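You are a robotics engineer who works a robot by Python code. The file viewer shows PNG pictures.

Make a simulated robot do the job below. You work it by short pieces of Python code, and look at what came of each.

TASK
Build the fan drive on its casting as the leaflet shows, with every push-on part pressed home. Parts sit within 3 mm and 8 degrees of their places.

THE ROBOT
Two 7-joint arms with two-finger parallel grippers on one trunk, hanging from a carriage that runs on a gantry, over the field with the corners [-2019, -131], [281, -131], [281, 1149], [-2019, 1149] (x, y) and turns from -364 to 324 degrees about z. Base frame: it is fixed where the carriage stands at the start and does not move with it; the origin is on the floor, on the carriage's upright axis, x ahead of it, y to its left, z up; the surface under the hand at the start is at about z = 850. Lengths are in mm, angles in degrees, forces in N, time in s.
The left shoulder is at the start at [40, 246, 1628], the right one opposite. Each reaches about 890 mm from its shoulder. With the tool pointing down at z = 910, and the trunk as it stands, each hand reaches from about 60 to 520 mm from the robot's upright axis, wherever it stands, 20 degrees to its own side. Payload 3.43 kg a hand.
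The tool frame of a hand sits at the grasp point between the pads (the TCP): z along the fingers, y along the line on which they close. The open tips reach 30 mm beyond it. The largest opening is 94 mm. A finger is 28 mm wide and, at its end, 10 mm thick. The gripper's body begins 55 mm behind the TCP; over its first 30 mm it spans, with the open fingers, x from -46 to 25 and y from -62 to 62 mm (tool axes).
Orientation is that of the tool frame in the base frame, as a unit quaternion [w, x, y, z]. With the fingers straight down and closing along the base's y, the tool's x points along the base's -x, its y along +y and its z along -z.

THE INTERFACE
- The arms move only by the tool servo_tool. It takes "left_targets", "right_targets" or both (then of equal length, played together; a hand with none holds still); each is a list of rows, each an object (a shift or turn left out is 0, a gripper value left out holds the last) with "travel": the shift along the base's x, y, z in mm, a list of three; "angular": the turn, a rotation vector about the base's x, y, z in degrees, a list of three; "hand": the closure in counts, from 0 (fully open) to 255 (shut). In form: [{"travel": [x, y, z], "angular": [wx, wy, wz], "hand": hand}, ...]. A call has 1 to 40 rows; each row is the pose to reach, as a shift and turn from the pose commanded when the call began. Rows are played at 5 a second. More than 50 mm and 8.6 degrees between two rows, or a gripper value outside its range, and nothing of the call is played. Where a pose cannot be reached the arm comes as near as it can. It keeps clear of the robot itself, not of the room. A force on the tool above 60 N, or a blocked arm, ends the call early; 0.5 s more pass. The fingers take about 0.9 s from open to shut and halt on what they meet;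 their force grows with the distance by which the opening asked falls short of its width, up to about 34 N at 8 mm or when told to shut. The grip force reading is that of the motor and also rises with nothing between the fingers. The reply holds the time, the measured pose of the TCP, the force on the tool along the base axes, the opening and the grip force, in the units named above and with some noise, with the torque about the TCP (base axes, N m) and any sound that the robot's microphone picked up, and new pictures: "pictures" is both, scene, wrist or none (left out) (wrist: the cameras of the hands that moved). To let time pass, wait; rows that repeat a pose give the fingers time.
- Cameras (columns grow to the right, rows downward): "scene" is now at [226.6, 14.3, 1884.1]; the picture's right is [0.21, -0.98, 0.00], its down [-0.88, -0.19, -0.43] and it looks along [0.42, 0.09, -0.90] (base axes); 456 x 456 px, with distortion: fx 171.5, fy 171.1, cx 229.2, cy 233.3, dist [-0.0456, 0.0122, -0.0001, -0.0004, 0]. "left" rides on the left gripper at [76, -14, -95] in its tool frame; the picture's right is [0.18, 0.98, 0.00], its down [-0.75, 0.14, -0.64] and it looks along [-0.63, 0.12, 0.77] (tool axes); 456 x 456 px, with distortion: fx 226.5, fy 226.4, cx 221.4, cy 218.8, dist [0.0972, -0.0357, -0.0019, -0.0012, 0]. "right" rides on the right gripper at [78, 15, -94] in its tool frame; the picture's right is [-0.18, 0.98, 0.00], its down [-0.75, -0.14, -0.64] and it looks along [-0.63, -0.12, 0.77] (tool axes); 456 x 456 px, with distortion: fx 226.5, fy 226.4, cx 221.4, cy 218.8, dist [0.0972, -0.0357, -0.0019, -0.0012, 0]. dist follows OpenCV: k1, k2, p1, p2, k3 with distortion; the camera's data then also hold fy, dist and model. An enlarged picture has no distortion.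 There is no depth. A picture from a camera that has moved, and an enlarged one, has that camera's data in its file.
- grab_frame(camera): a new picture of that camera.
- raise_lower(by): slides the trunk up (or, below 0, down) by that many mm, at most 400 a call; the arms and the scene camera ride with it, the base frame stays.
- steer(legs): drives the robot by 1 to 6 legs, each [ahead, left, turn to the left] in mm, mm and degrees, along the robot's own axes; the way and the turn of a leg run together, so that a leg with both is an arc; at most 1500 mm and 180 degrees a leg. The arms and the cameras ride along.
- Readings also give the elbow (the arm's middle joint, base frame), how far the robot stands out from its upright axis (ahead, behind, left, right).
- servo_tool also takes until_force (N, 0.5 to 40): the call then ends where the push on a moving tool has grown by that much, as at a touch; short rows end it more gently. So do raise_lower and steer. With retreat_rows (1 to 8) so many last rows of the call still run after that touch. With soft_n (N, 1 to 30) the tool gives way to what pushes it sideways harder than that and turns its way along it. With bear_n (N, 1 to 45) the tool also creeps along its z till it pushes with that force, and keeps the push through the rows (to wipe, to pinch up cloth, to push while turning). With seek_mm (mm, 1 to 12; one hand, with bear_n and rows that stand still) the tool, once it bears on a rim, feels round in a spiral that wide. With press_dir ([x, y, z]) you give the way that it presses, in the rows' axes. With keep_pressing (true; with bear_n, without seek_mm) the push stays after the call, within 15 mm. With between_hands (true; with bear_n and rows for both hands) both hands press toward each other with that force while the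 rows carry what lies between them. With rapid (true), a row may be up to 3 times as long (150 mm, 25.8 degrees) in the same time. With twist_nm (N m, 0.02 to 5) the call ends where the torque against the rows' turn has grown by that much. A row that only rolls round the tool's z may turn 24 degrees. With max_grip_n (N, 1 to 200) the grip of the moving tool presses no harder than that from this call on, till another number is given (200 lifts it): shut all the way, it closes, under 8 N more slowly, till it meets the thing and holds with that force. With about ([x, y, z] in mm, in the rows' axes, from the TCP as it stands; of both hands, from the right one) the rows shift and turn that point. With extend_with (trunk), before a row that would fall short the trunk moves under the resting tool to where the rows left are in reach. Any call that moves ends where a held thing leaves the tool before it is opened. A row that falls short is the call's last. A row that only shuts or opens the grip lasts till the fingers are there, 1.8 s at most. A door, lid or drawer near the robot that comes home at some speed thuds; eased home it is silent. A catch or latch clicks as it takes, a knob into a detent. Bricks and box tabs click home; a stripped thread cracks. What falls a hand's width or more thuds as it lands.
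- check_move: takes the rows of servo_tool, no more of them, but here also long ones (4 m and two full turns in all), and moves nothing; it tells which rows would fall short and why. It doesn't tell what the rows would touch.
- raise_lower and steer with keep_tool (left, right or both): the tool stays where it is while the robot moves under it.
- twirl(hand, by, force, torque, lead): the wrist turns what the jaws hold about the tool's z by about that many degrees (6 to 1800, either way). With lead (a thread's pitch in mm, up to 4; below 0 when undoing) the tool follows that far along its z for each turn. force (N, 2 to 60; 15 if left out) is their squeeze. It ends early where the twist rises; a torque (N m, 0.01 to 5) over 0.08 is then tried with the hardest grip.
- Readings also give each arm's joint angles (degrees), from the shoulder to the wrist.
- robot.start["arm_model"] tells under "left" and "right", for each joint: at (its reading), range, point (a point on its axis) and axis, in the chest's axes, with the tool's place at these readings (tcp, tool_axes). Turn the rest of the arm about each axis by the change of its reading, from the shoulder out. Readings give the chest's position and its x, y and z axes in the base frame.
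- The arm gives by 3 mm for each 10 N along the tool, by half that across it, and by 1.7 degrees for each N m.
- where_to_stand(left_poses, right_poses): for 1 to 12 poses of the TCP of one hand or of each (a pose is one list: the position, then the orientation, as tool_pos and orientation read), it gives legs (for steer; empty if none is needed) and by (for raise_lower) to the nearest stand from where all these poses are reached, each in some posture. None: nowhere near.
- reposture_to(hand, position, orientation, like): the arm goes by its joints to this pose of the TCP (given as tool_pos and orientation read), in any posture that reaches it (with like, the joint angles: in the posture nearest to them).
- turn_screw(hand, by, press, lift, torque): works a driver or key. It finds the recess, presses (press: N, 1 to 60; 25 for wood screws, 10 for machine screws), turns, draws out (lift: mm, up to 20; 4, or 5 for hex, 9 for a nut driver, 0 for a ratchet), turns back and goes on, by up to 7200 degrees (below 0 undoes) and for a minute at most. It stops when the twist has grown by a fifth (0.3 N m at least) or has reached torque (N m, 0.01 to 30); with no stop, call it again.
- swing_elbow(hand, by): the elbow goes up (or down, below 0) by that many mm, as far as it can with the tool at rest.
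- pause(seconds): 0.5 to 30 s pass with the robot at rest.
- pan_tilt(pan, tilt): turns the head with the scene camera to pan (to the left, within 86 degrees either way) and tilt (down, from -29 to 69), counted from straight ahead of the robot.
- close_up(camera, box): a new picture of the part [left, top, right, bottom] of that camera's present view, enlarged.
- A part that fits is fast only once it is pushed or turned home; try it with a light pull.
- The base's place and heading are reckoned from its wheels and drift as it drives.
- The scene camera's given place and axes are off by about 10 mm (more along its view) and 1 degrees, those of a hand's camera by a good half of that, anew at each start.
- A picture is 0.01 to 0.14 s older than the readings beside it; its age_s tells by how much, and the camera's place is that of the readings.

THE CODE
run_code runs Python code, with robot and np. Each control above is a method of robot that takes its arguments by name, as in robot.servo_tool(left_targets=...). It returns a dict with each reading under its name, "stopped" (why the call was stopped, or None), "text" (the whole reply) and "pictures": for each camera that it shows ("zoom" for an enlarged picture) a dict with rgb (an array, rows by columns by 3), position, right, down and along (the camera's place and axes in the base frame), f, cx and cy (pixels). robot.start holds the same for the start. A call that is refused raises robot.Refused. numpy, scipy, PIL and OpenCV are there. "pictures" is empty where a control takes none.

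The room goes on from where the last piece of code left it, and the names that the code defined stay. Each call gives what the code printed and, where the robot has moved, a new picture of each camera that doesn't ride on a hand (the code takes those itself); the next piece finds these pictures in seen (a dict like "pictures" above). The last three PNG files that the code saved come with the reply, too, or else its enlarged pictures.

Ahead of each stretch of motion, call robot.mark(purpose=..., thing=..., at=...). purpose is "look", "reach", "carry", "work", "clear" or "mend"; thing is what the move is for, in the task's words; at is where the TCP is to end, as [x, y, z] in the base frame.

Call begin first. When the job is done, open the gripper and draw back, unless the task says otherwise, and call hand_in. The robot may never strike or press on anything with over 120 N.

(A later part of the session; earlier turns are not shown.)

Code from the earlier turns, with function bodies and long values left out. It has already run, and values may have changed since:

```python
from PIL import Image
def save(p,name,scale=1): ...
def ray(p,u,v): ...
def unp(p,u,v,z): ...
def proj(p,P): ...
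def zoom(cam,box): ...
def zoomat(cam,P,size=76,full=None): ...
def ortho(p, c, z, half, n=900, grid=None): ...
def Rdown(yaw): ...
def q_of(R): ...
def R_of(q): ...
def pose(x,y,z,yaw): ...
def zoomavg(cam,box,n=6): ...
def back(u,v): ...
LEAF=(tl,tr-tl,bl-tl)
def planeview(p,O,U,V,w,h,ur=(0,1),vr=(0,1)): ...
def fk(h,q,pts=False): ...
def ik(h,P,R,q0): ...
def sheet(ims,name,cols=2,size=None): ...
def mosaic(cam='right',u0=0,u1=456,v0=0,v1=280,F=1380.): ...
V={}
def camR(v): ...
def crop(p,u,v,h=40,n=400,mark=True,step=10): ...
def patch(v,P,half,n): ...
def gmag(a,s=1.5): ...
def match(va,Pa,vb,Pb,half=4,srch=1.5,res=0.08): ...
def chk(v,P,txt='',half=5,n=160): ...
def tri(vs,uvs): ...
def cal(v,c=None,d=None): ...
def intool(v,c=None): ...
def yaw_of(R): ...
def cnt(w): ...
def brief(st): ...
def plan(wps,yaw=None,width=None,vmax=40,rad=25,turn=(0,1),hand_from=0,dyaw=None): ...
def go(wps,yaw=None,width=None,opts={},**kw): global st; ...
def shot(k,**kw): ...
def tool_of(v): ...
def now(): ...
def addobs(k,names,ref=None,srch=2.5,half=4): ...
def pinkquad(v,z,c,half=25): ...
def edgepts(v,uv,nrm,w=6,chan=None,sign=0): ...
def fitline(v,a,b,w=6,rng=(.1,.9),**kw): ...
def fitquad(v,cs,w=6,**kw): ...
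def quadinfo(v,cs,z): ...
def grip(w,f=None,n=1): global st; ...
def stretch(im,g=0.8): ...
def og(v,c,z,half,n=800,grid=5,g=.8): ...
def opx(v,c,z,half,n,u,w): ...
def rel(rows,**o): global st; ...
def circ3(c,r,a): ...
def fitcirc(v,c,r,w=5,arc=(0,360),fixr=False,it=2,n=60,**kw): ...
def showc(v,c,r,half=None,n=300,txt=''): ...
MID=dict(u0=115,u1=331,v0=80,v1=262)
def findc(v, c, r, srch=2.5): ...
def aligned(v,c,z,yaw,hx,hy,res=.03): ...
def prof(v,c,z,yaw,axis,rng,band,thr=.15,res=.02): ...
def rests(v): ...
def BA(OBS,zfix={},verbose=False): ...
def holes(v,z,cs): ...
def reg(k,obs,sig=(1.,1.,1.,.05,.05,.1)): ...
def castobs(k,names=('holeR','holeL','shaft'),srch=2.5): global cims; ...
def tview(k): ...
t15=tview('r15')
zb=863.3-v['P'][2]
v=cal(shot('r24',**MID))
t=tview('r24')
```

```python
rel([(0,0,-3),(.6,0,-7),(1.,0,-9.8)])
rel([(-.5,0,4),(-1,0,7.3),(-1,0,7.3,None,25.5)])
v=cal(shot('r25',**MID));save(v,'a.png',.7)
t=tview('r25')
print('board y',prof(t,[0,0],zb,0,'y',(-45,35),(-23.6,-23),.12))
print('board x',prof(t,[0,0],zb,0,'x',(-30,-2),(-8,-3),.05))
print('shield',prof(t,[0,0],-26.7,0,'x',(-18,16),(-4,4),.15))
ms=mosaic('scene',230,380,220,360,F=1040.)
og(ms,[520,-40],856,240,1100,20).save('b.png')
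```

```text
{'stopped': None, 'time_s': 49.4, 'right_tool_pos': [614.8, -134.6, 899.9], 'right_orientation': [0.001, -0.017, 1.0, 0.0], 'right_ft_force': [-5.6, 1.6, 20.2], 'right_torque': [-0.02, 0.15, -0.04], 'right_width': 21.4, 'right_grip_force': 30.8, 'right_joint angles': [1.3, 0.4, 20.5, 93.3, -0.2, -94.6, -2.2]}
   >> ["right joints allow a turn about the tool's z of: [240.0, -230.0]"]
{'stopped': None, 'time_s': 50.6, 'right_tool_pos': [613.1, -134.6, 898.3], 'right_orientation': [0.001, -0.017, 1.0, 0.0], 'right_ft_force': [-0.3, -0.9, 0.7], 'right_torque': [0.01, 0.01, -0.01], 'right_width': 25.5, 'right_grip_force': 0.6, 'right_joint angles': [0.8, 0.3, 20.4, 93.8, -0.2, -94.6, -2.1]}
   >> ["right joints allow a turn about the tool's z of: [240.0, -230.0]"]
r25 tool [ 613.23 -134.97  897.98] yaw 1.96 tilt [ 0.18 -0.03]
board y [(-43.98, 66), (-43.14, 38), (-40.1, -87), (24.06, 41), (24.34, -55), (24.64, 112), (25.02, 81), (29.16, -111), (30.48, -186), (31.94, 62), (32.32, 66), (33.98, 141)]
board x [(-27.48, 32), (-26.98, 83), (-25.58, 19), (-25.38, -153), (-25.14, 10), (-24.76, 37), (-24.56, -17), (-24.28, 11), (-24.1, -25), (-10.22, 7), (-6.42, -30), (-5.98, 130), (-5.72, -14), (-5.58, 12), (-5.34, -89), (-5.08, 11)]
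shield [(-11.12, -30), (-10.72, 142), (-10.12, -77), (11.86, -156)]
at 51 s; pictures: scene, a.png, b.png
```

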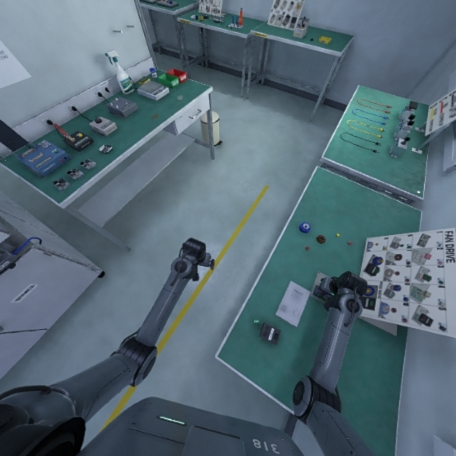

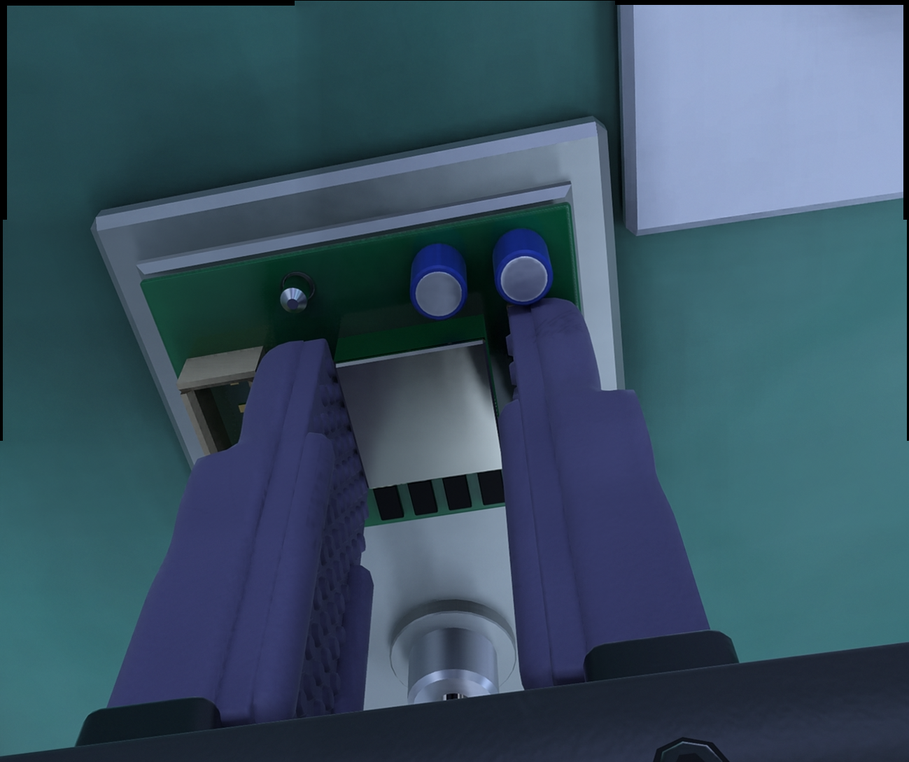

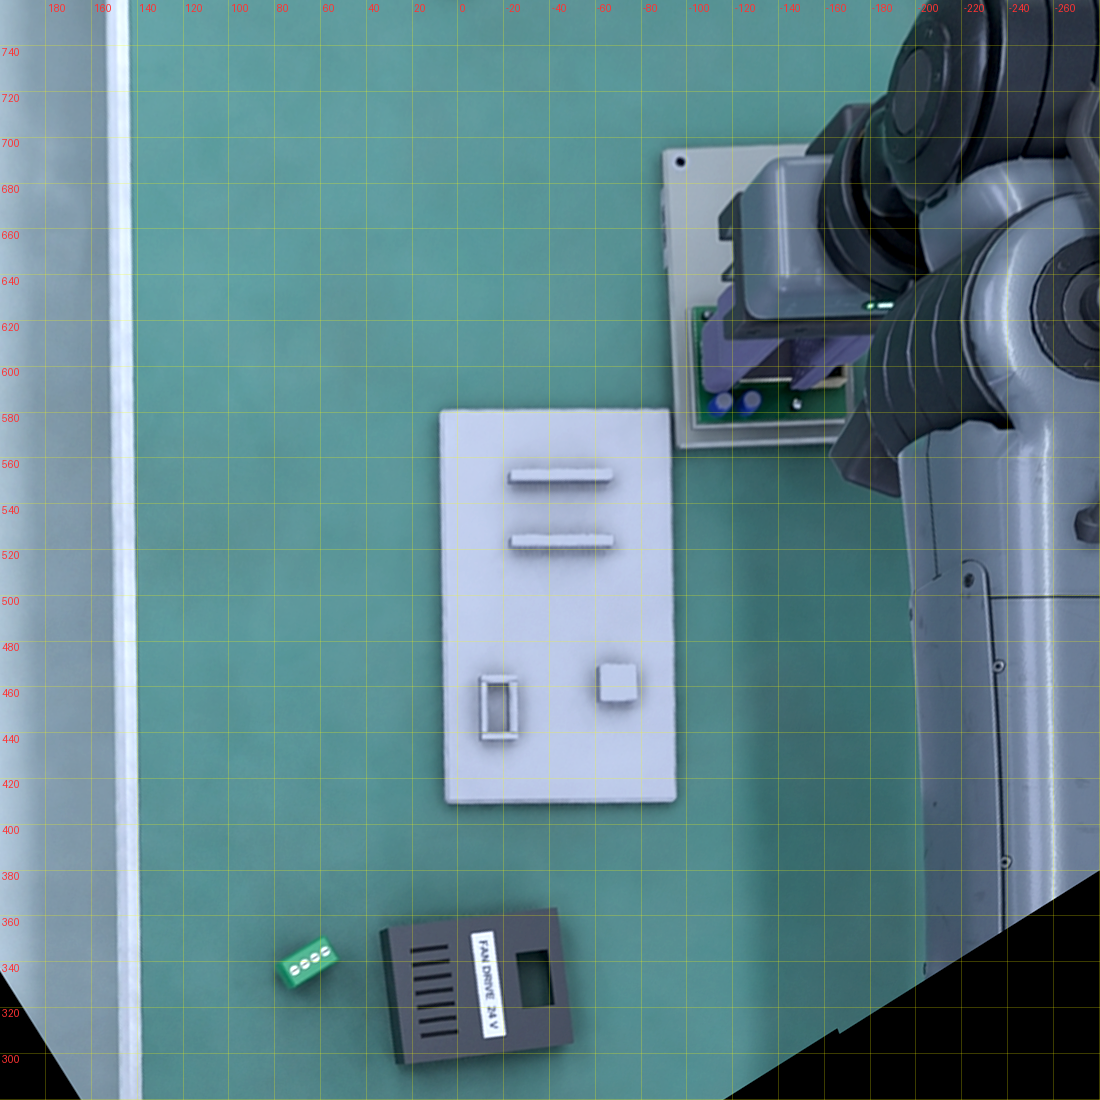

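```python
robot.mark(purpose='clear',thing='shield can',at=[613,-134.5,935])
rel([(0,.2,2),(0,.3,6),(0,.3,16),(0,.3,36)])
v=cal(shot('r26'));save(v,'a.png',.5);og(v,[612,-141],863.3,42,1000,2).save('b.png')
```

```text
{'stopped': None, 'time_s': 51.9, 'right_tool_pos': [612.8, -133.8, 934.0], 'right_orientation': [0.001, -0.017, 1.0, 0.0], 'right_ft_force': [-0.2, 0.3, -1.2], 'right_torque': [0.0, 0.01, 0.0], 'right_width': 25.5, 'right_grip_force': 0.0, 'right_joint angles': [1.0, 0.3, 20.4, 99.2, -0.2, -100.2, -2.2]}
   >> ["right joints allow a turn about the tool's z of: [220.0, -220.0]"]
r26 tool [ 612.69 -133.86  933.63] yaw 1.96 tilt [ 0.19 -0.03]
at 52 s; pictures: scene, a.png, b.png
```

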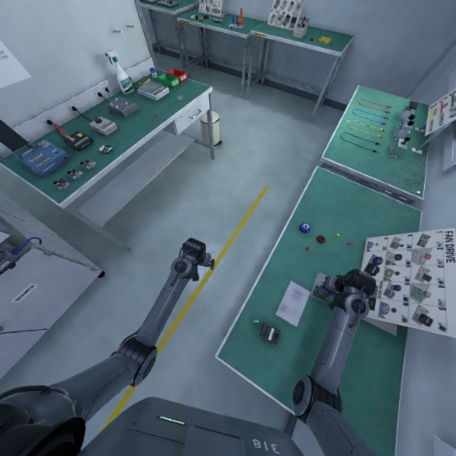

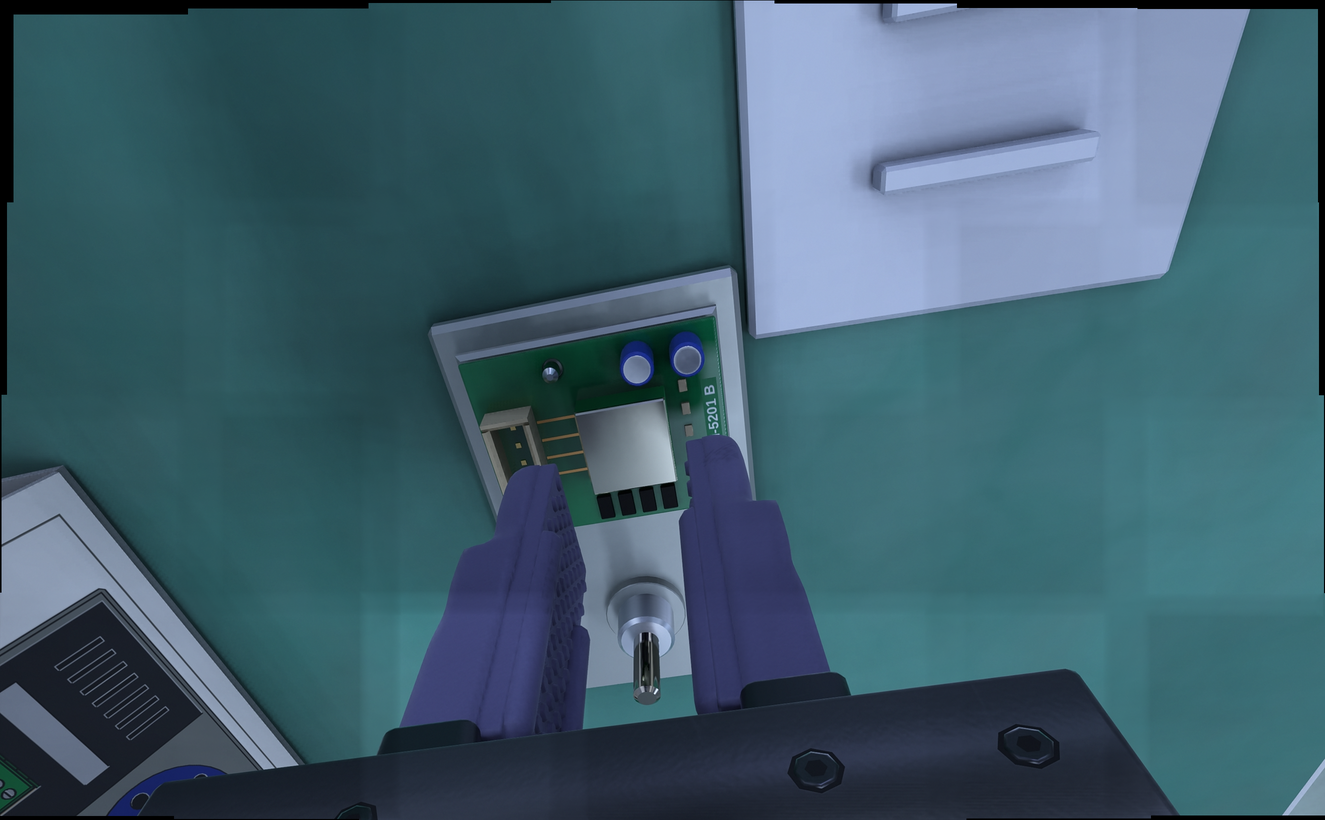

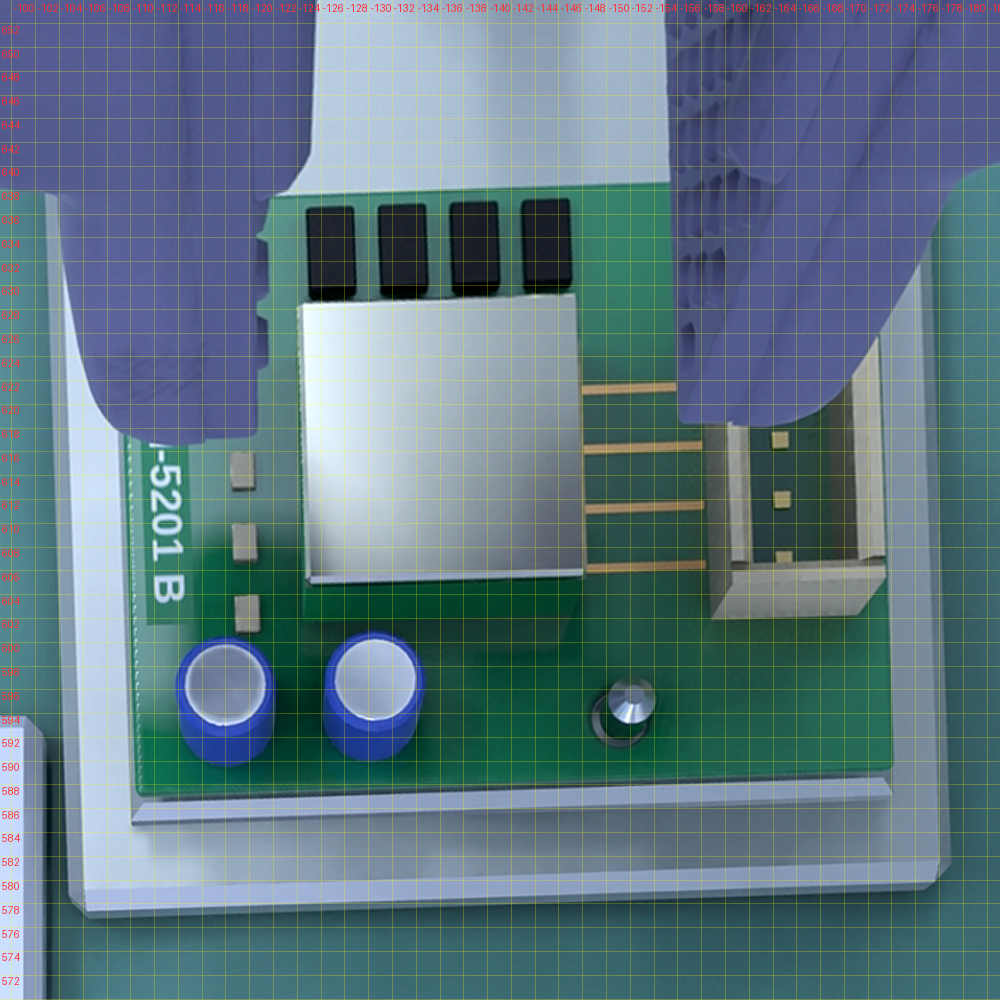

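```python
robot.mark(purpose='reach',thing='cover',at=[340.5,-15,890])
go([[340.5,-15,934],[340.5,-15,918]],7,86,rad=25)
v=cal(shot('r27'));save(v,'a.png',.5);og(v,[342,10],874,70,1000,5,.6).save('b.png')
```

```text
{'stopped': None, 'time_s': 54.3, 'right_tool_pos': [340.3, -15.3, 917.9], 'right_orientation': [0.001, -0.061, 0.998, 0.0], 'right_ft_force': [0.6, 0.2, 0.1], 'right_torque': [0.01, 0.04, 0.0], 'right_width': 86.3, 'right_grip_force': 0.0, 'right_joint angles': [-36.9, 13.8, -17.6, 128.1, 0.0, -89.0, 35.2]}
   >> ["right joints allow a turn about the tool's z of: [180.0, -210.0]"]
r27 tool [340.51 -15.33 918.38] yaw 7.04 tilt [ 0.18 -0.01]
at 54 s; pictures: scene, a.png, b.png
```

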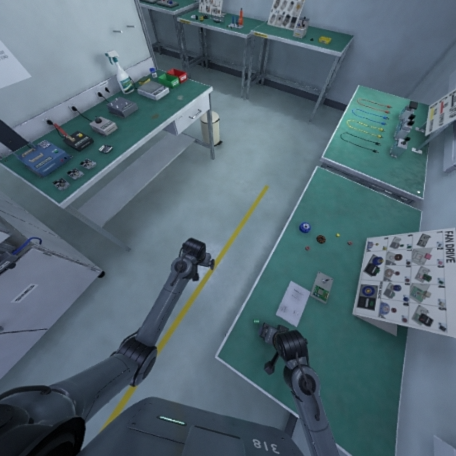

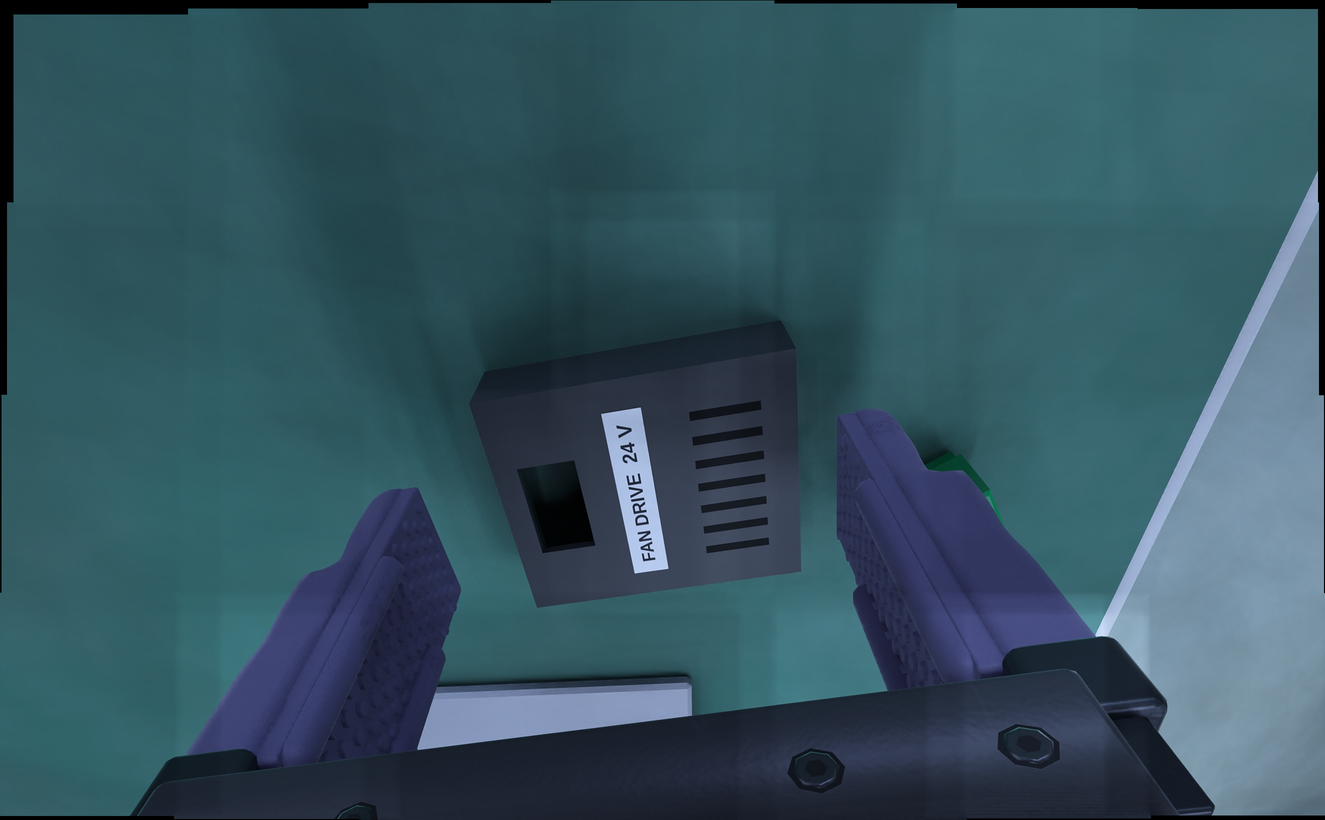

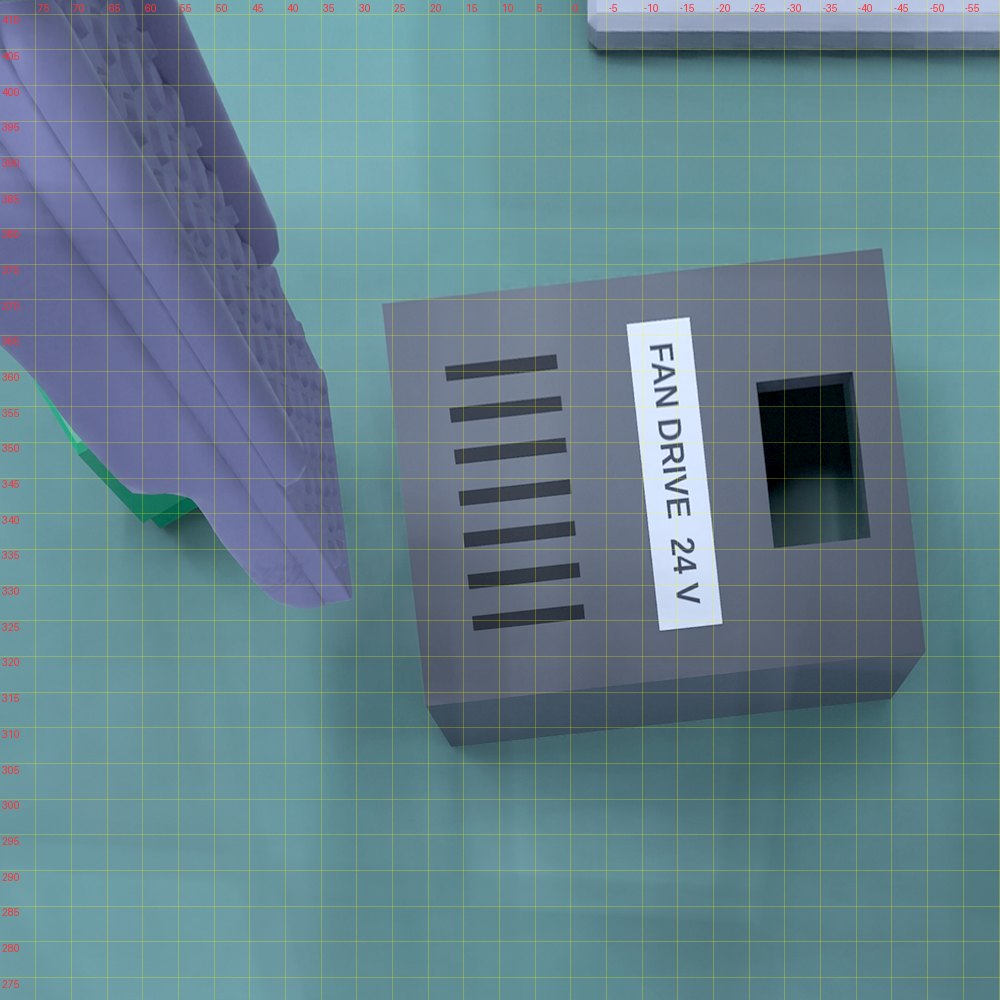

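```python
rel([(6,3.3,-8,-.8,82),(6.5,3.5,-20,-.8,82),(6.5,3.5,-30,-.8,82)])
v=cal(shot('r28'));save(v,'b.png',.5)
t=tview('r28');zc=870.4-v['P'][2]
print(prof(t,[0,0],zc,0,'x',(-45,35),(-12,-7),.2));print(prof(t,[0,0],zc,0,'y',(-40,40),(-26,-23),.3))
```

```text
{'stopped': None, 'time_s': 55.4, 'right_tool_pos': [347.3, -11.6, 889.2], 'right_orientation': [0.0, -0.053, 0.999, 0.001], 'right_ft_force': [0.1, 0.2, 0.6], 'right_torque': [-0.02, -0.01, 0.02], 'right_width': 82.4, 'right_grip_force': 0.1, 'right_joint angles': [-35.0, 12.8, -17.8, 122.5, 0.3, -85.5, 35.3]}
   >> ["right joints allow a turn about the tool's z of: [200.0, -270.0]"]
r28 tool [347.75 -12.08 889.37] yaw 6.09 tilt [0.08 0.03]
[(-35.04, -24), (-28.5, -45), (-21.34, 24), (22.98, -11), (29.78, 38)]
[(-35.9, -40), (36.44, -25)]
at 55 s; pictures: scene, b.png
```

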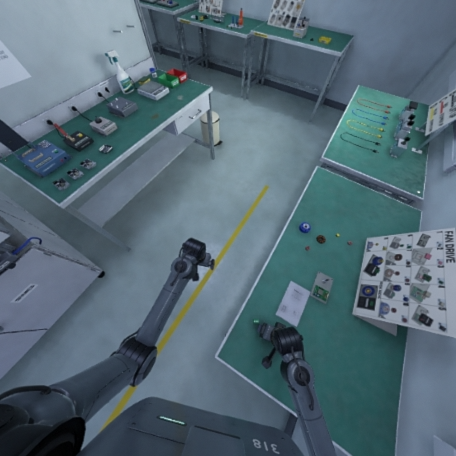

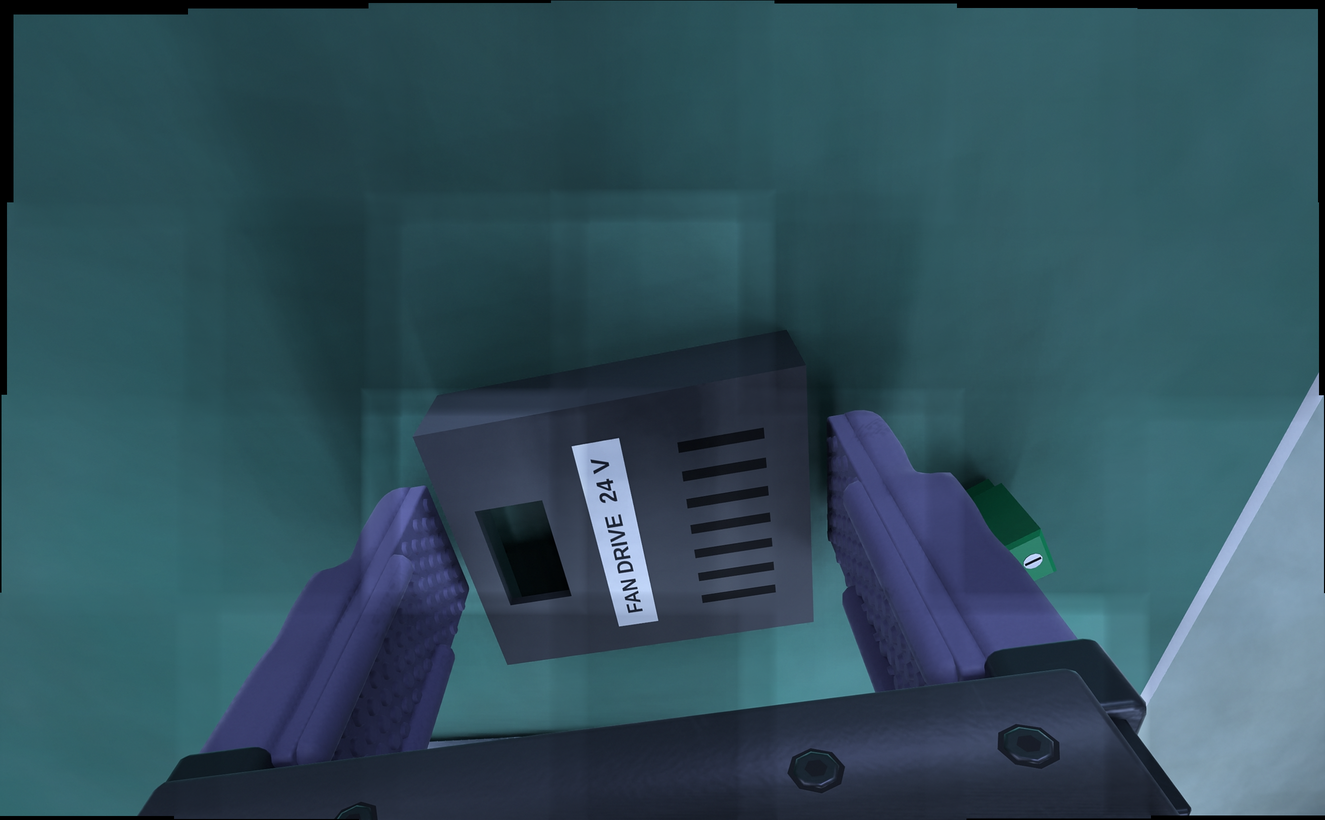

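```python
grip(0,32)
robot.mark(purpose='carry',thing='cover',at=[613,-141,895])
go([[347.5,-12,932],[612.6,-141,932],[612.6,-141,919]],2.0,rad=25)
v=cal(shot('r29'));save(v,'a.png',.5)
t=tview('r29');zc=-18.5
print('cover x',prof(t,[0,0],zc,0,'x',(-38,35),(-12,-7),.2));print('cover y',prof(t,[0,0],zc,0,'y',(-40,40),(-26,-23),.3))
zk=856.1-v['P'][2]
stretch(Image.fromarray(aligned(t,[-22,0],zk,0,20,48,.07)[0])).save('b.png')
print('cast x',prof(t,[0,0],zk,0,'x',(-42,-15),(-25,-15),.1),'\n',prof(t,[0,0],zk,0,'x',(-42,-15),(15,25),.1));print('cast y',prof(t,[0,0],zk,0,'y',(-45,45),(-31,-29),.1))
v7=cal(V['r7']);c7=[612.55,-139.0]
print('r7 x',prof(v7,c7,856.1,2.1,'x',(-42,-20),(-22,-16),.1),'\n',prof(v7,c7,856.1,2.1,'x',(-42,-20),(10,20),.1));print('r7 y',prof(v7,c7,856.1,2.1,'y',(-45,45),(-31,-29),.1))
v1=cal(V['r1']);print('r1 x',prof(v1,c7,859,2.1,'x',(-42,32),(-22,-16),.1));print('r1 y',prof(v1,c7,859,2.1,'y',(-45,45),(-8,8),.1))
```

```text
{'stopped': None, 'time_s': 56.7, 'right_tool_pos': [347.3, -11.5, 889.1], 'right_orientation': [0.0, -0.053, 0.999, 0.002], 'right_ft_force': [0.2, -0.2, 0.4], 'right_torque': [0.01, 0.01, 0.01], 'right_width': 71.3, 'right_grip_force': 33.9, 'right_joint angles': [-35.0, 12.8, -17.7, 122.4, 0.3, -85.5, 35.3]}
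   >> ['right_mean force: [0.22, 0.17, 0.19]', "right joints allow a turn about the tool's z of: [200.0, -270.0]"]
{'stopped': None, 'time_s': 59.4, 'right_tool_pos': [612.8, -139.9, 918.5], 'right_orientation': [0.001, -0.02, 1.0, -0.002], 'right_ft_force': [0.4, 0.2, -0.2], 'right_torque': [0.01, -0.02, 0.0], 'right_width': 71.3, 'right_grip_force': 33.3, 'right_joint angles': [0.9, 0.5, 21.2, 96.9, -0.3, -97.9, -3.2]}
   >> ["right joints allow a turn about the tool's z of: [230.0, -220.0]"]
r29 tool [ 612.89 -140.13  918.51] yaw 2.35 tilt [ 0.16 -0.25]
cover x [(-37.86, 100), (-36.66, -206), (-35.86, -57), (-35.24, 47), (-28.72, -52), (29.42, 113)]
cover y [(-35.92, -119), (36.22, 71)]
cast x [(-33.4, 85), (-32.68, 105), (-30.76, -125), (-25.32, 64), (-24.86, 75), (-23.22, -153), (-23.0, 16), (-22.72, 25), (-22.5, -24), (-22.12, -41), (-21.3, 34)] 
 [(-33.04, 71), (-32.32, 148), (-30.42, -60), (-24.5, 138), (-24.28, -20), (-22.88, -176), (-22.36, 31), (-22.14, -22), (-21.78, -44), (-21.3, 34)]
cast y [(-38.72, 60), (-37.7, 27), (37.26, -107), (37.5, 13), (38.58, -118), (40.4, 45), (40.62, -15), (40.86, 89), (42.6, 104)]
r7 x [(-34.18, 72), (-33.34, 96), (-33.16, -10), (-31.4, -74), (-25.94, 33), (-25.42, 57), (-23.76, -77)] 
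 [(-34.1, 91), (-33.28, 150), (-33.1, -21), (-31.34, -46), (-25.88, -34), (-25.36, 119), (-23.72, -48)]
r7 y [(-38.76, 55), (-37.88, 29), (37.14, -117), (38.5, -176), (38.88, 72), (39.26, 80), (40.96, 107)]
r1 x [(-33.62, -9), (-33.24, 75), (-31.52, 25), (-26.78, -7), (-26.28, -7), (-25.96, 10), (-24.74, 21), (25.12, -29), (26.08, 24)]
r1 y [(-37.48, 21), (-37.08, -7), (-36.66, 41), (-33.04, -40), (-32.4, 44), (-8.22, -15), (-7.42, -27), (-6.98, 37), (17.84, -61), (18.28, 66), (18.74, -8), (19.28, 7), (19.74, -53), (20.2, 47), (31.5, -19), (33.0, -24), (33.44, 30), (37.84, -19), (39.74, -47), (40.12, 8), (40.48, -24), (40.88, 7)]
at 59 s; pictures: scene, a.png, b.png
```

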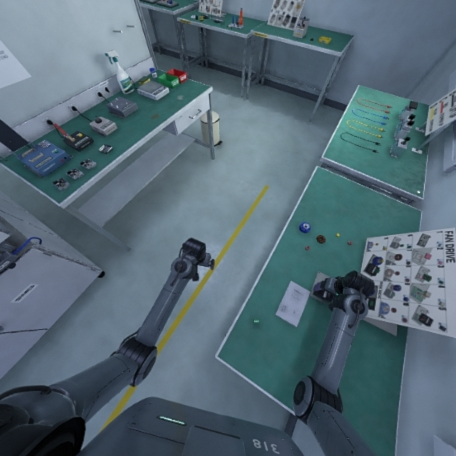

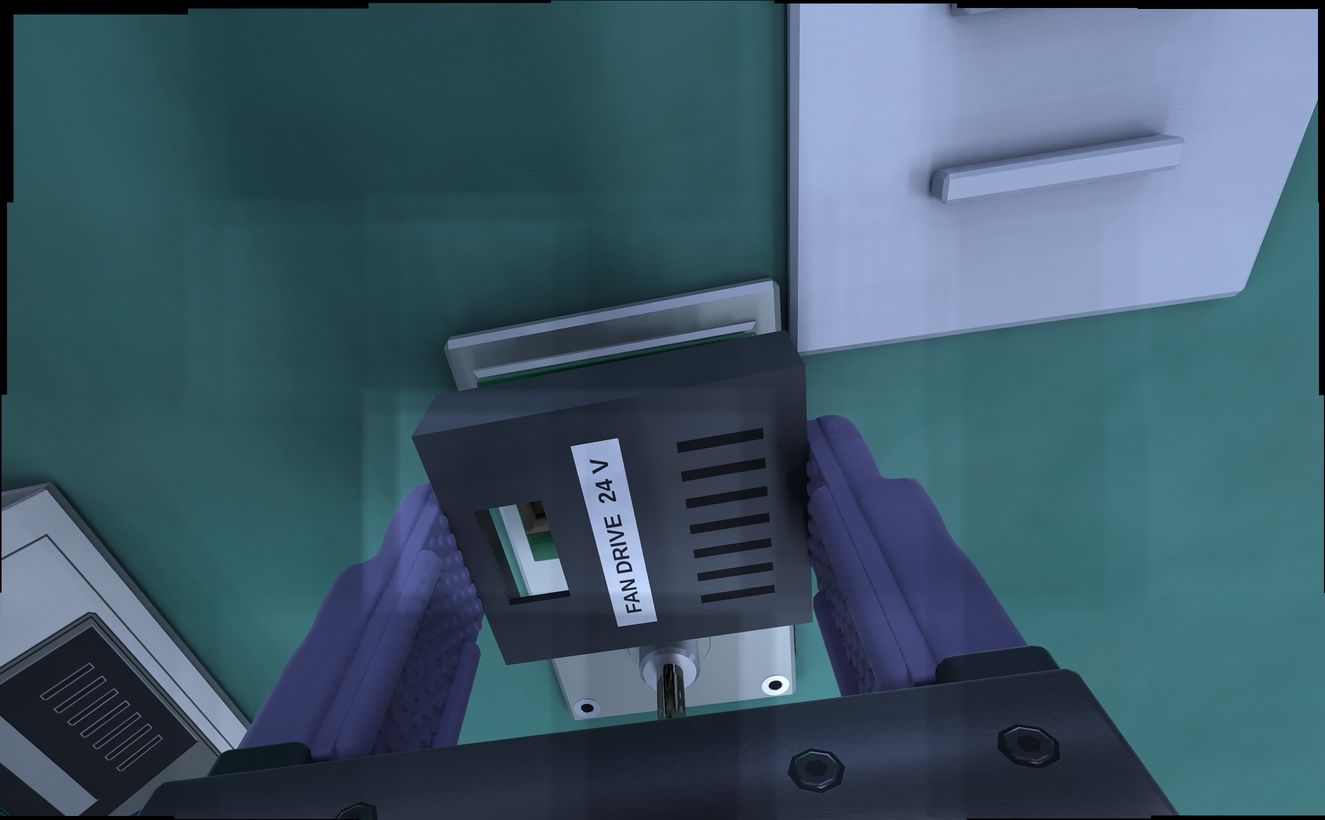

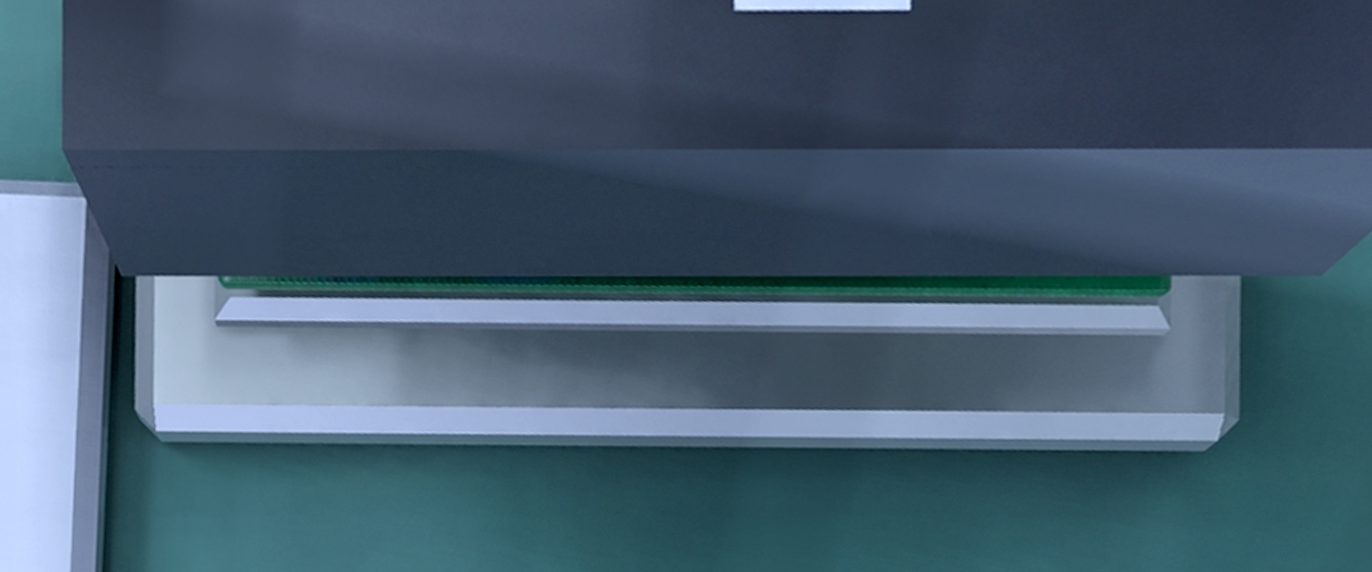

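```python
rel([(.5,-.7,-h,-.5) for h in [3,8,13,18,21,23,24.5,26,27,28]],until_force=5)
v=cal(shot('r30'));save(v,'a.png',.5)
t=tview('r30');zk=856.1-v['P'][2]
stretch(Image.fromarray(aligned(t,[-22,0],zk,0,20,48,.07)[0])).save('b.png')
print('cast x',prof(t,[0,0],zk,0,'x',(-42,-15),(-25,-15),.1),'\n',prof(t,[0,0],zk,0,'x',(-42,-15),(15,25),.1));print('cast y',prof(t,[0,0],zk,0,'y',(-45,45),(-31,-29.5),.1))
```

```text
{'stopped': "stopped in row 9 (right hand): the force on the tool changed by as much as was asked; the commanded pose now lies on the row's line, as far along as the tool got", 'time_s': 61.6, 'right_tool_pos': [613.6, -141.6, 894.3], 'right_orientation': [0.001, -0.016, 1.0, 0.0], 'right_ft_force': [0.0, 0.9, 1.1], 'right_torque': [0.04, 0.0, -0.01], 'right_width': 71.3, 'right_grip_force': 33.9, 'right_joint angles': [0.9, 0.3, 21.5, 93.2, -0.1, -94.2, -3.2]}
   >> ["right joints allow a turn about the tool's z of: [240.0, -230.0]", 'heard: snap', "stopped in row 9 (right hand): the force on the tool changed by as much as was asked; the commanded pose now lies on the row's line, as far along as the tool got"]
r30 tool [ 613.63 -140.73  894.84] yaw 1.86 tilt [0.12 0.03]
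cast x [(-34.14, 111), (-33.32, 131), (-31.34, -173), (-31.16, 20), (-28.8, -53), (-21.2, -61)] 
 [(-34.06, 97), (-33.24, 183), (-33.04, -22), (-31.28, -103), (-28.82, -148), (-21.24, 37)]
cast y [(-38.18, 91), (37.66, -105), (38.72, 21), (38.92, -163), (39.94, 79), (40.5, 62), (42.12, -16), (42.32, 134)]
at 62 s; pictures: scene, a.png, b.png
```

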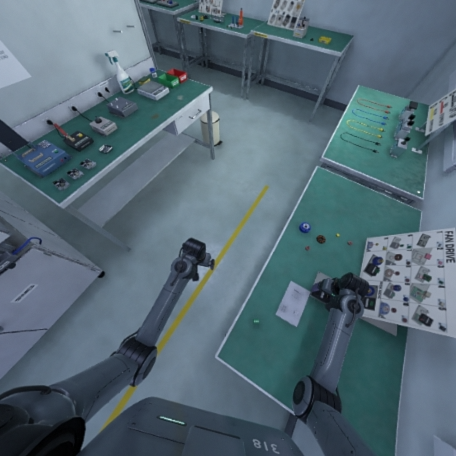

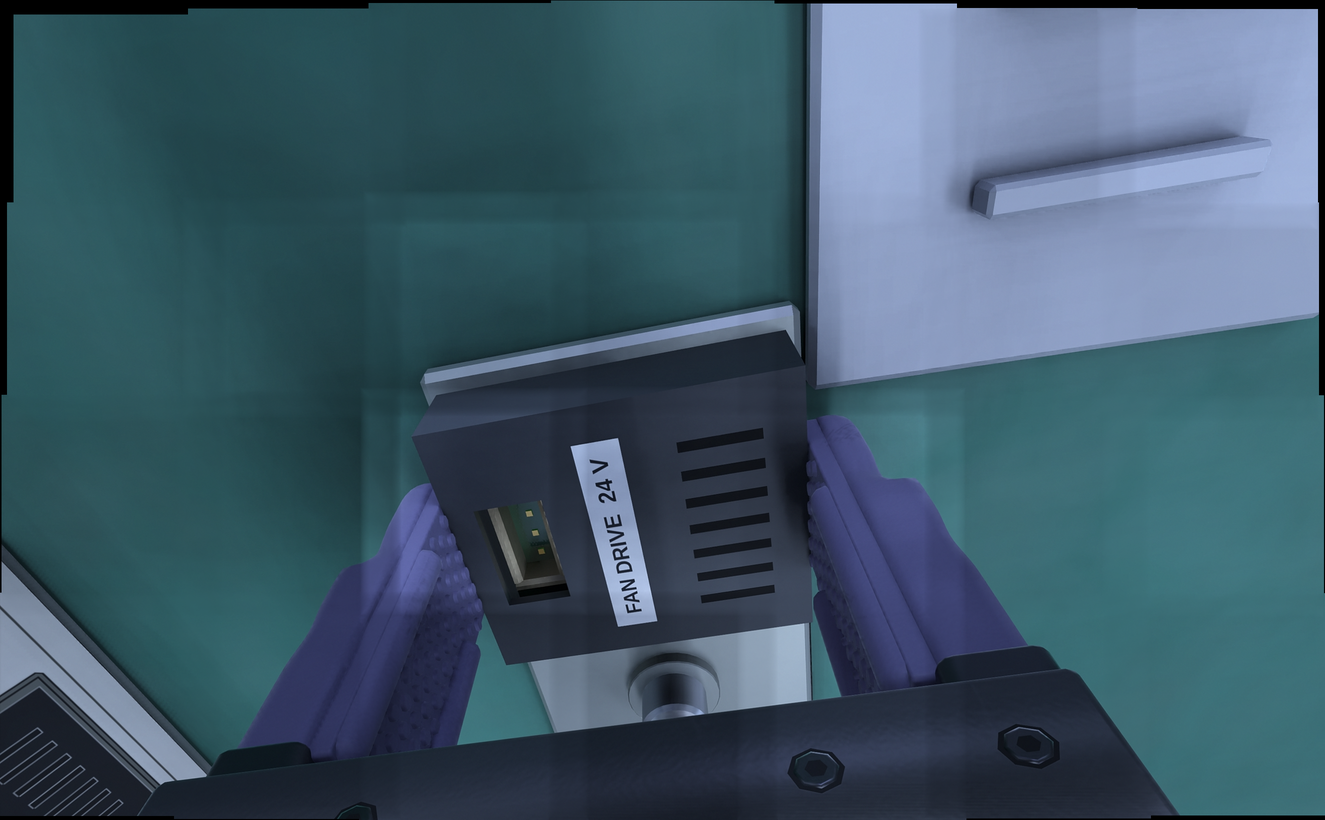

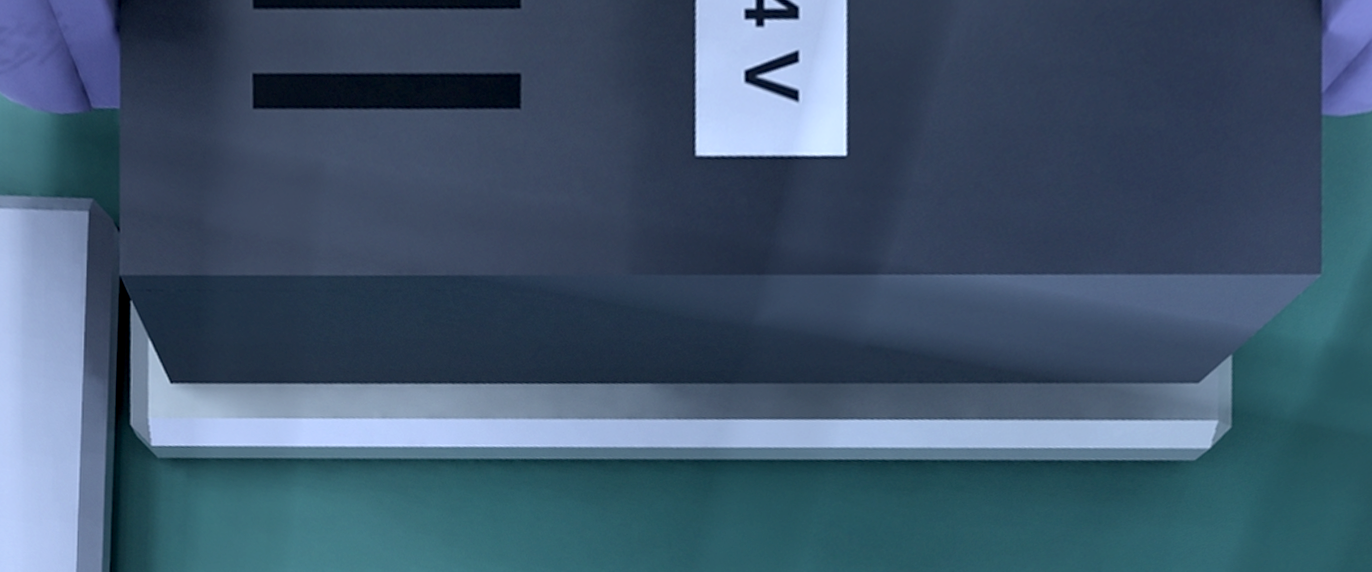

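```python
robot.mark(purpose='work',thing='cover',at=[613.5,-141,895])
rel([(.3,0,-2.5),(.6,0,-4.5),(.6,0,-4.5),(0,0,0),(0,0,2.2),(0,0,3.6)])
v=cal(shot('r31',u0=115,u1=401,v0=60,v1=262))
t=tview('r31')
stretch(Image.fromarray(aligned(t,[-22,0],zk,0,20,48,.07)[0])).save('b.png')
print('cast x',prof(t,[0,0],zk,0,'x',(-42,-15),(-25,-15),.1),'\n',prof(t,[0,0],zk,0,'x',(-42,-15),(15,25),.1));print('cast y',prof(t,[0,0],zk,0,'y',(-45,45),(-31,-29.5),.1))
def shift(ka,kb,P,half=5):
    a,b=tview(ka),tview(kb);P=np.array(P,float);uv,c=match(a,P,b,P,half,2.5,.04);return (unp(b,*uv,P[2])-P)[:2],round(float(c),2)
for n,P in [('tray',[-17,42,zk]),('corner',[-32,-37,zk]),('boss',[56,-8,zk+2])]: print(n,shift('r30','r31',P,3))
print('tray',[prof(tview(k),[0,0],zk,0,'x',(-22,-10),(55,65),.3) for k in ['r30','r31']])
```

```text
{'stopped': None, 'time_s': 63.1, 'right_tool_pos': [611.3, -141.7, 897.5], 'right_orientation': [-0.002, -0.016, 1.0, 0.001], 'right_ft_force': [-0.2, 0.5, -2.4], 'right_torque': [0.01, 0.06, -0.01], 'right_width': 71.3, 'right_grip_force': 34.3, 'right_joint angles': [0.8, 0.3, 21.6, 93.7, -0.2, -94.7, -3.3]}
   >> ["right joints allow a turn about the tool's z of: [240.0, -230.0]"]
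r31 tool [ 611.42 -141.35  897.65] yaw 1.85 tilt [-0.15  0.1 ]
cast x [(-34.16, 135), (-33.32, 104), (-31.58, 19), (-31.36, -167), (-28.82, -46), (-21.18, -51)] 
 [(-34.08, 110), (-33.24, 162), (-31.3, -99), (-28.84, -133), (-21.26, 18)]
cast y [(-38.18, 89), (37.66, -86), (38.7, 21), (38.92, -190), (39.84, 74), (40.36, 58), (42.14, 172)]
tray (array([ 0.48, -0.12]), 0.91)
corner (array([ 0., -0.]), 0.98)
boss (array([-0.04, -0.04]), 0.91)
tray [[(-16.16, -51), (-15.24, -53)], [(-15.66, -46), (-14.78, -51)]]
at 63 s; pictures: scene, b.png
```

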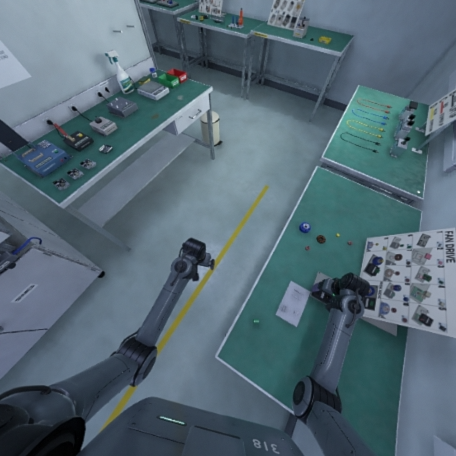

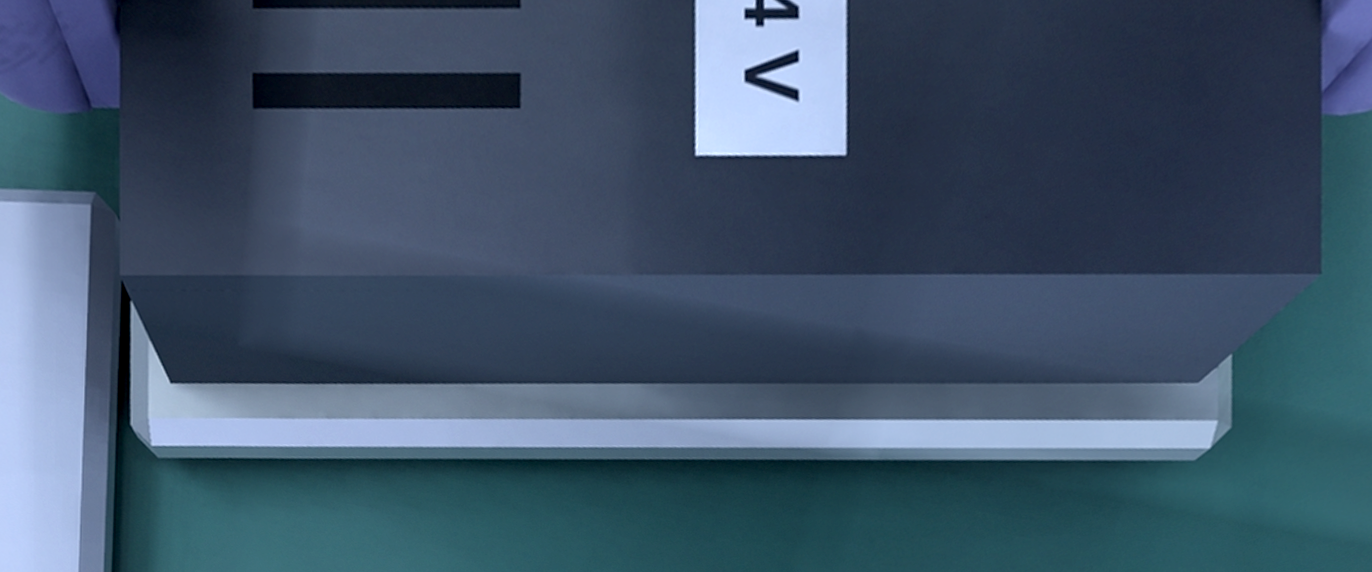

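```python
rel([(0,0,-2.2),(0,0,-3.8),(0,0,-3.8,None,84)])
fl=robot.grab_frame(camera='scene')['pictures']['scene']
pz=zoomat('scene',[339,64,860],30,fl)
sheet([crop(V['r1'],60,1100,110,500,False),crop(V['r0'],1165,1265,70,500,False),crop(V['r10'],70,1550,110,500,False),crop(V['r28'],2020,1060,130,500,False),crop(V['l0'],*proj(V['l0'],[362,62,865])[0],110,500,False),Image.fromarray(pz['rgb']).resize((500,500))],'a.png',3)
lp=LEAF[0]+.5*LEAF[1]+.8*LEAF[2];sheet([zoomat('scene',lp+[0,-15,0],30,fl),zoomat('scene',LEAF[0]+.15*LEAF[1]+.5*LEAF[2]+[0,-15,0],30,fl)],'b.png',2,700)
```

```text
{'stopped': None, 'time_s': 64.1, 'right_tool_pos': [611.6, -140.8, 893.8], 'right_orientation': [-0.001, -0.016, 1.0, 0.001], 'right_ft_force': [-0.3, 0.3, 0.5], 'right_torque': [-0.04, 0.02, 0.01], 'right_width': 83.9, 'right_grip_force': 0.0, 'right_joint angles': [0.9, 0.3, 21.5, 93.2, -0.1, -94.2, -3.2]}
   >> ["right joints allow a turn about the tool's z of: [240.0, -230.0]"]
at 64 s; pictures: scene, a.png, b.png
```

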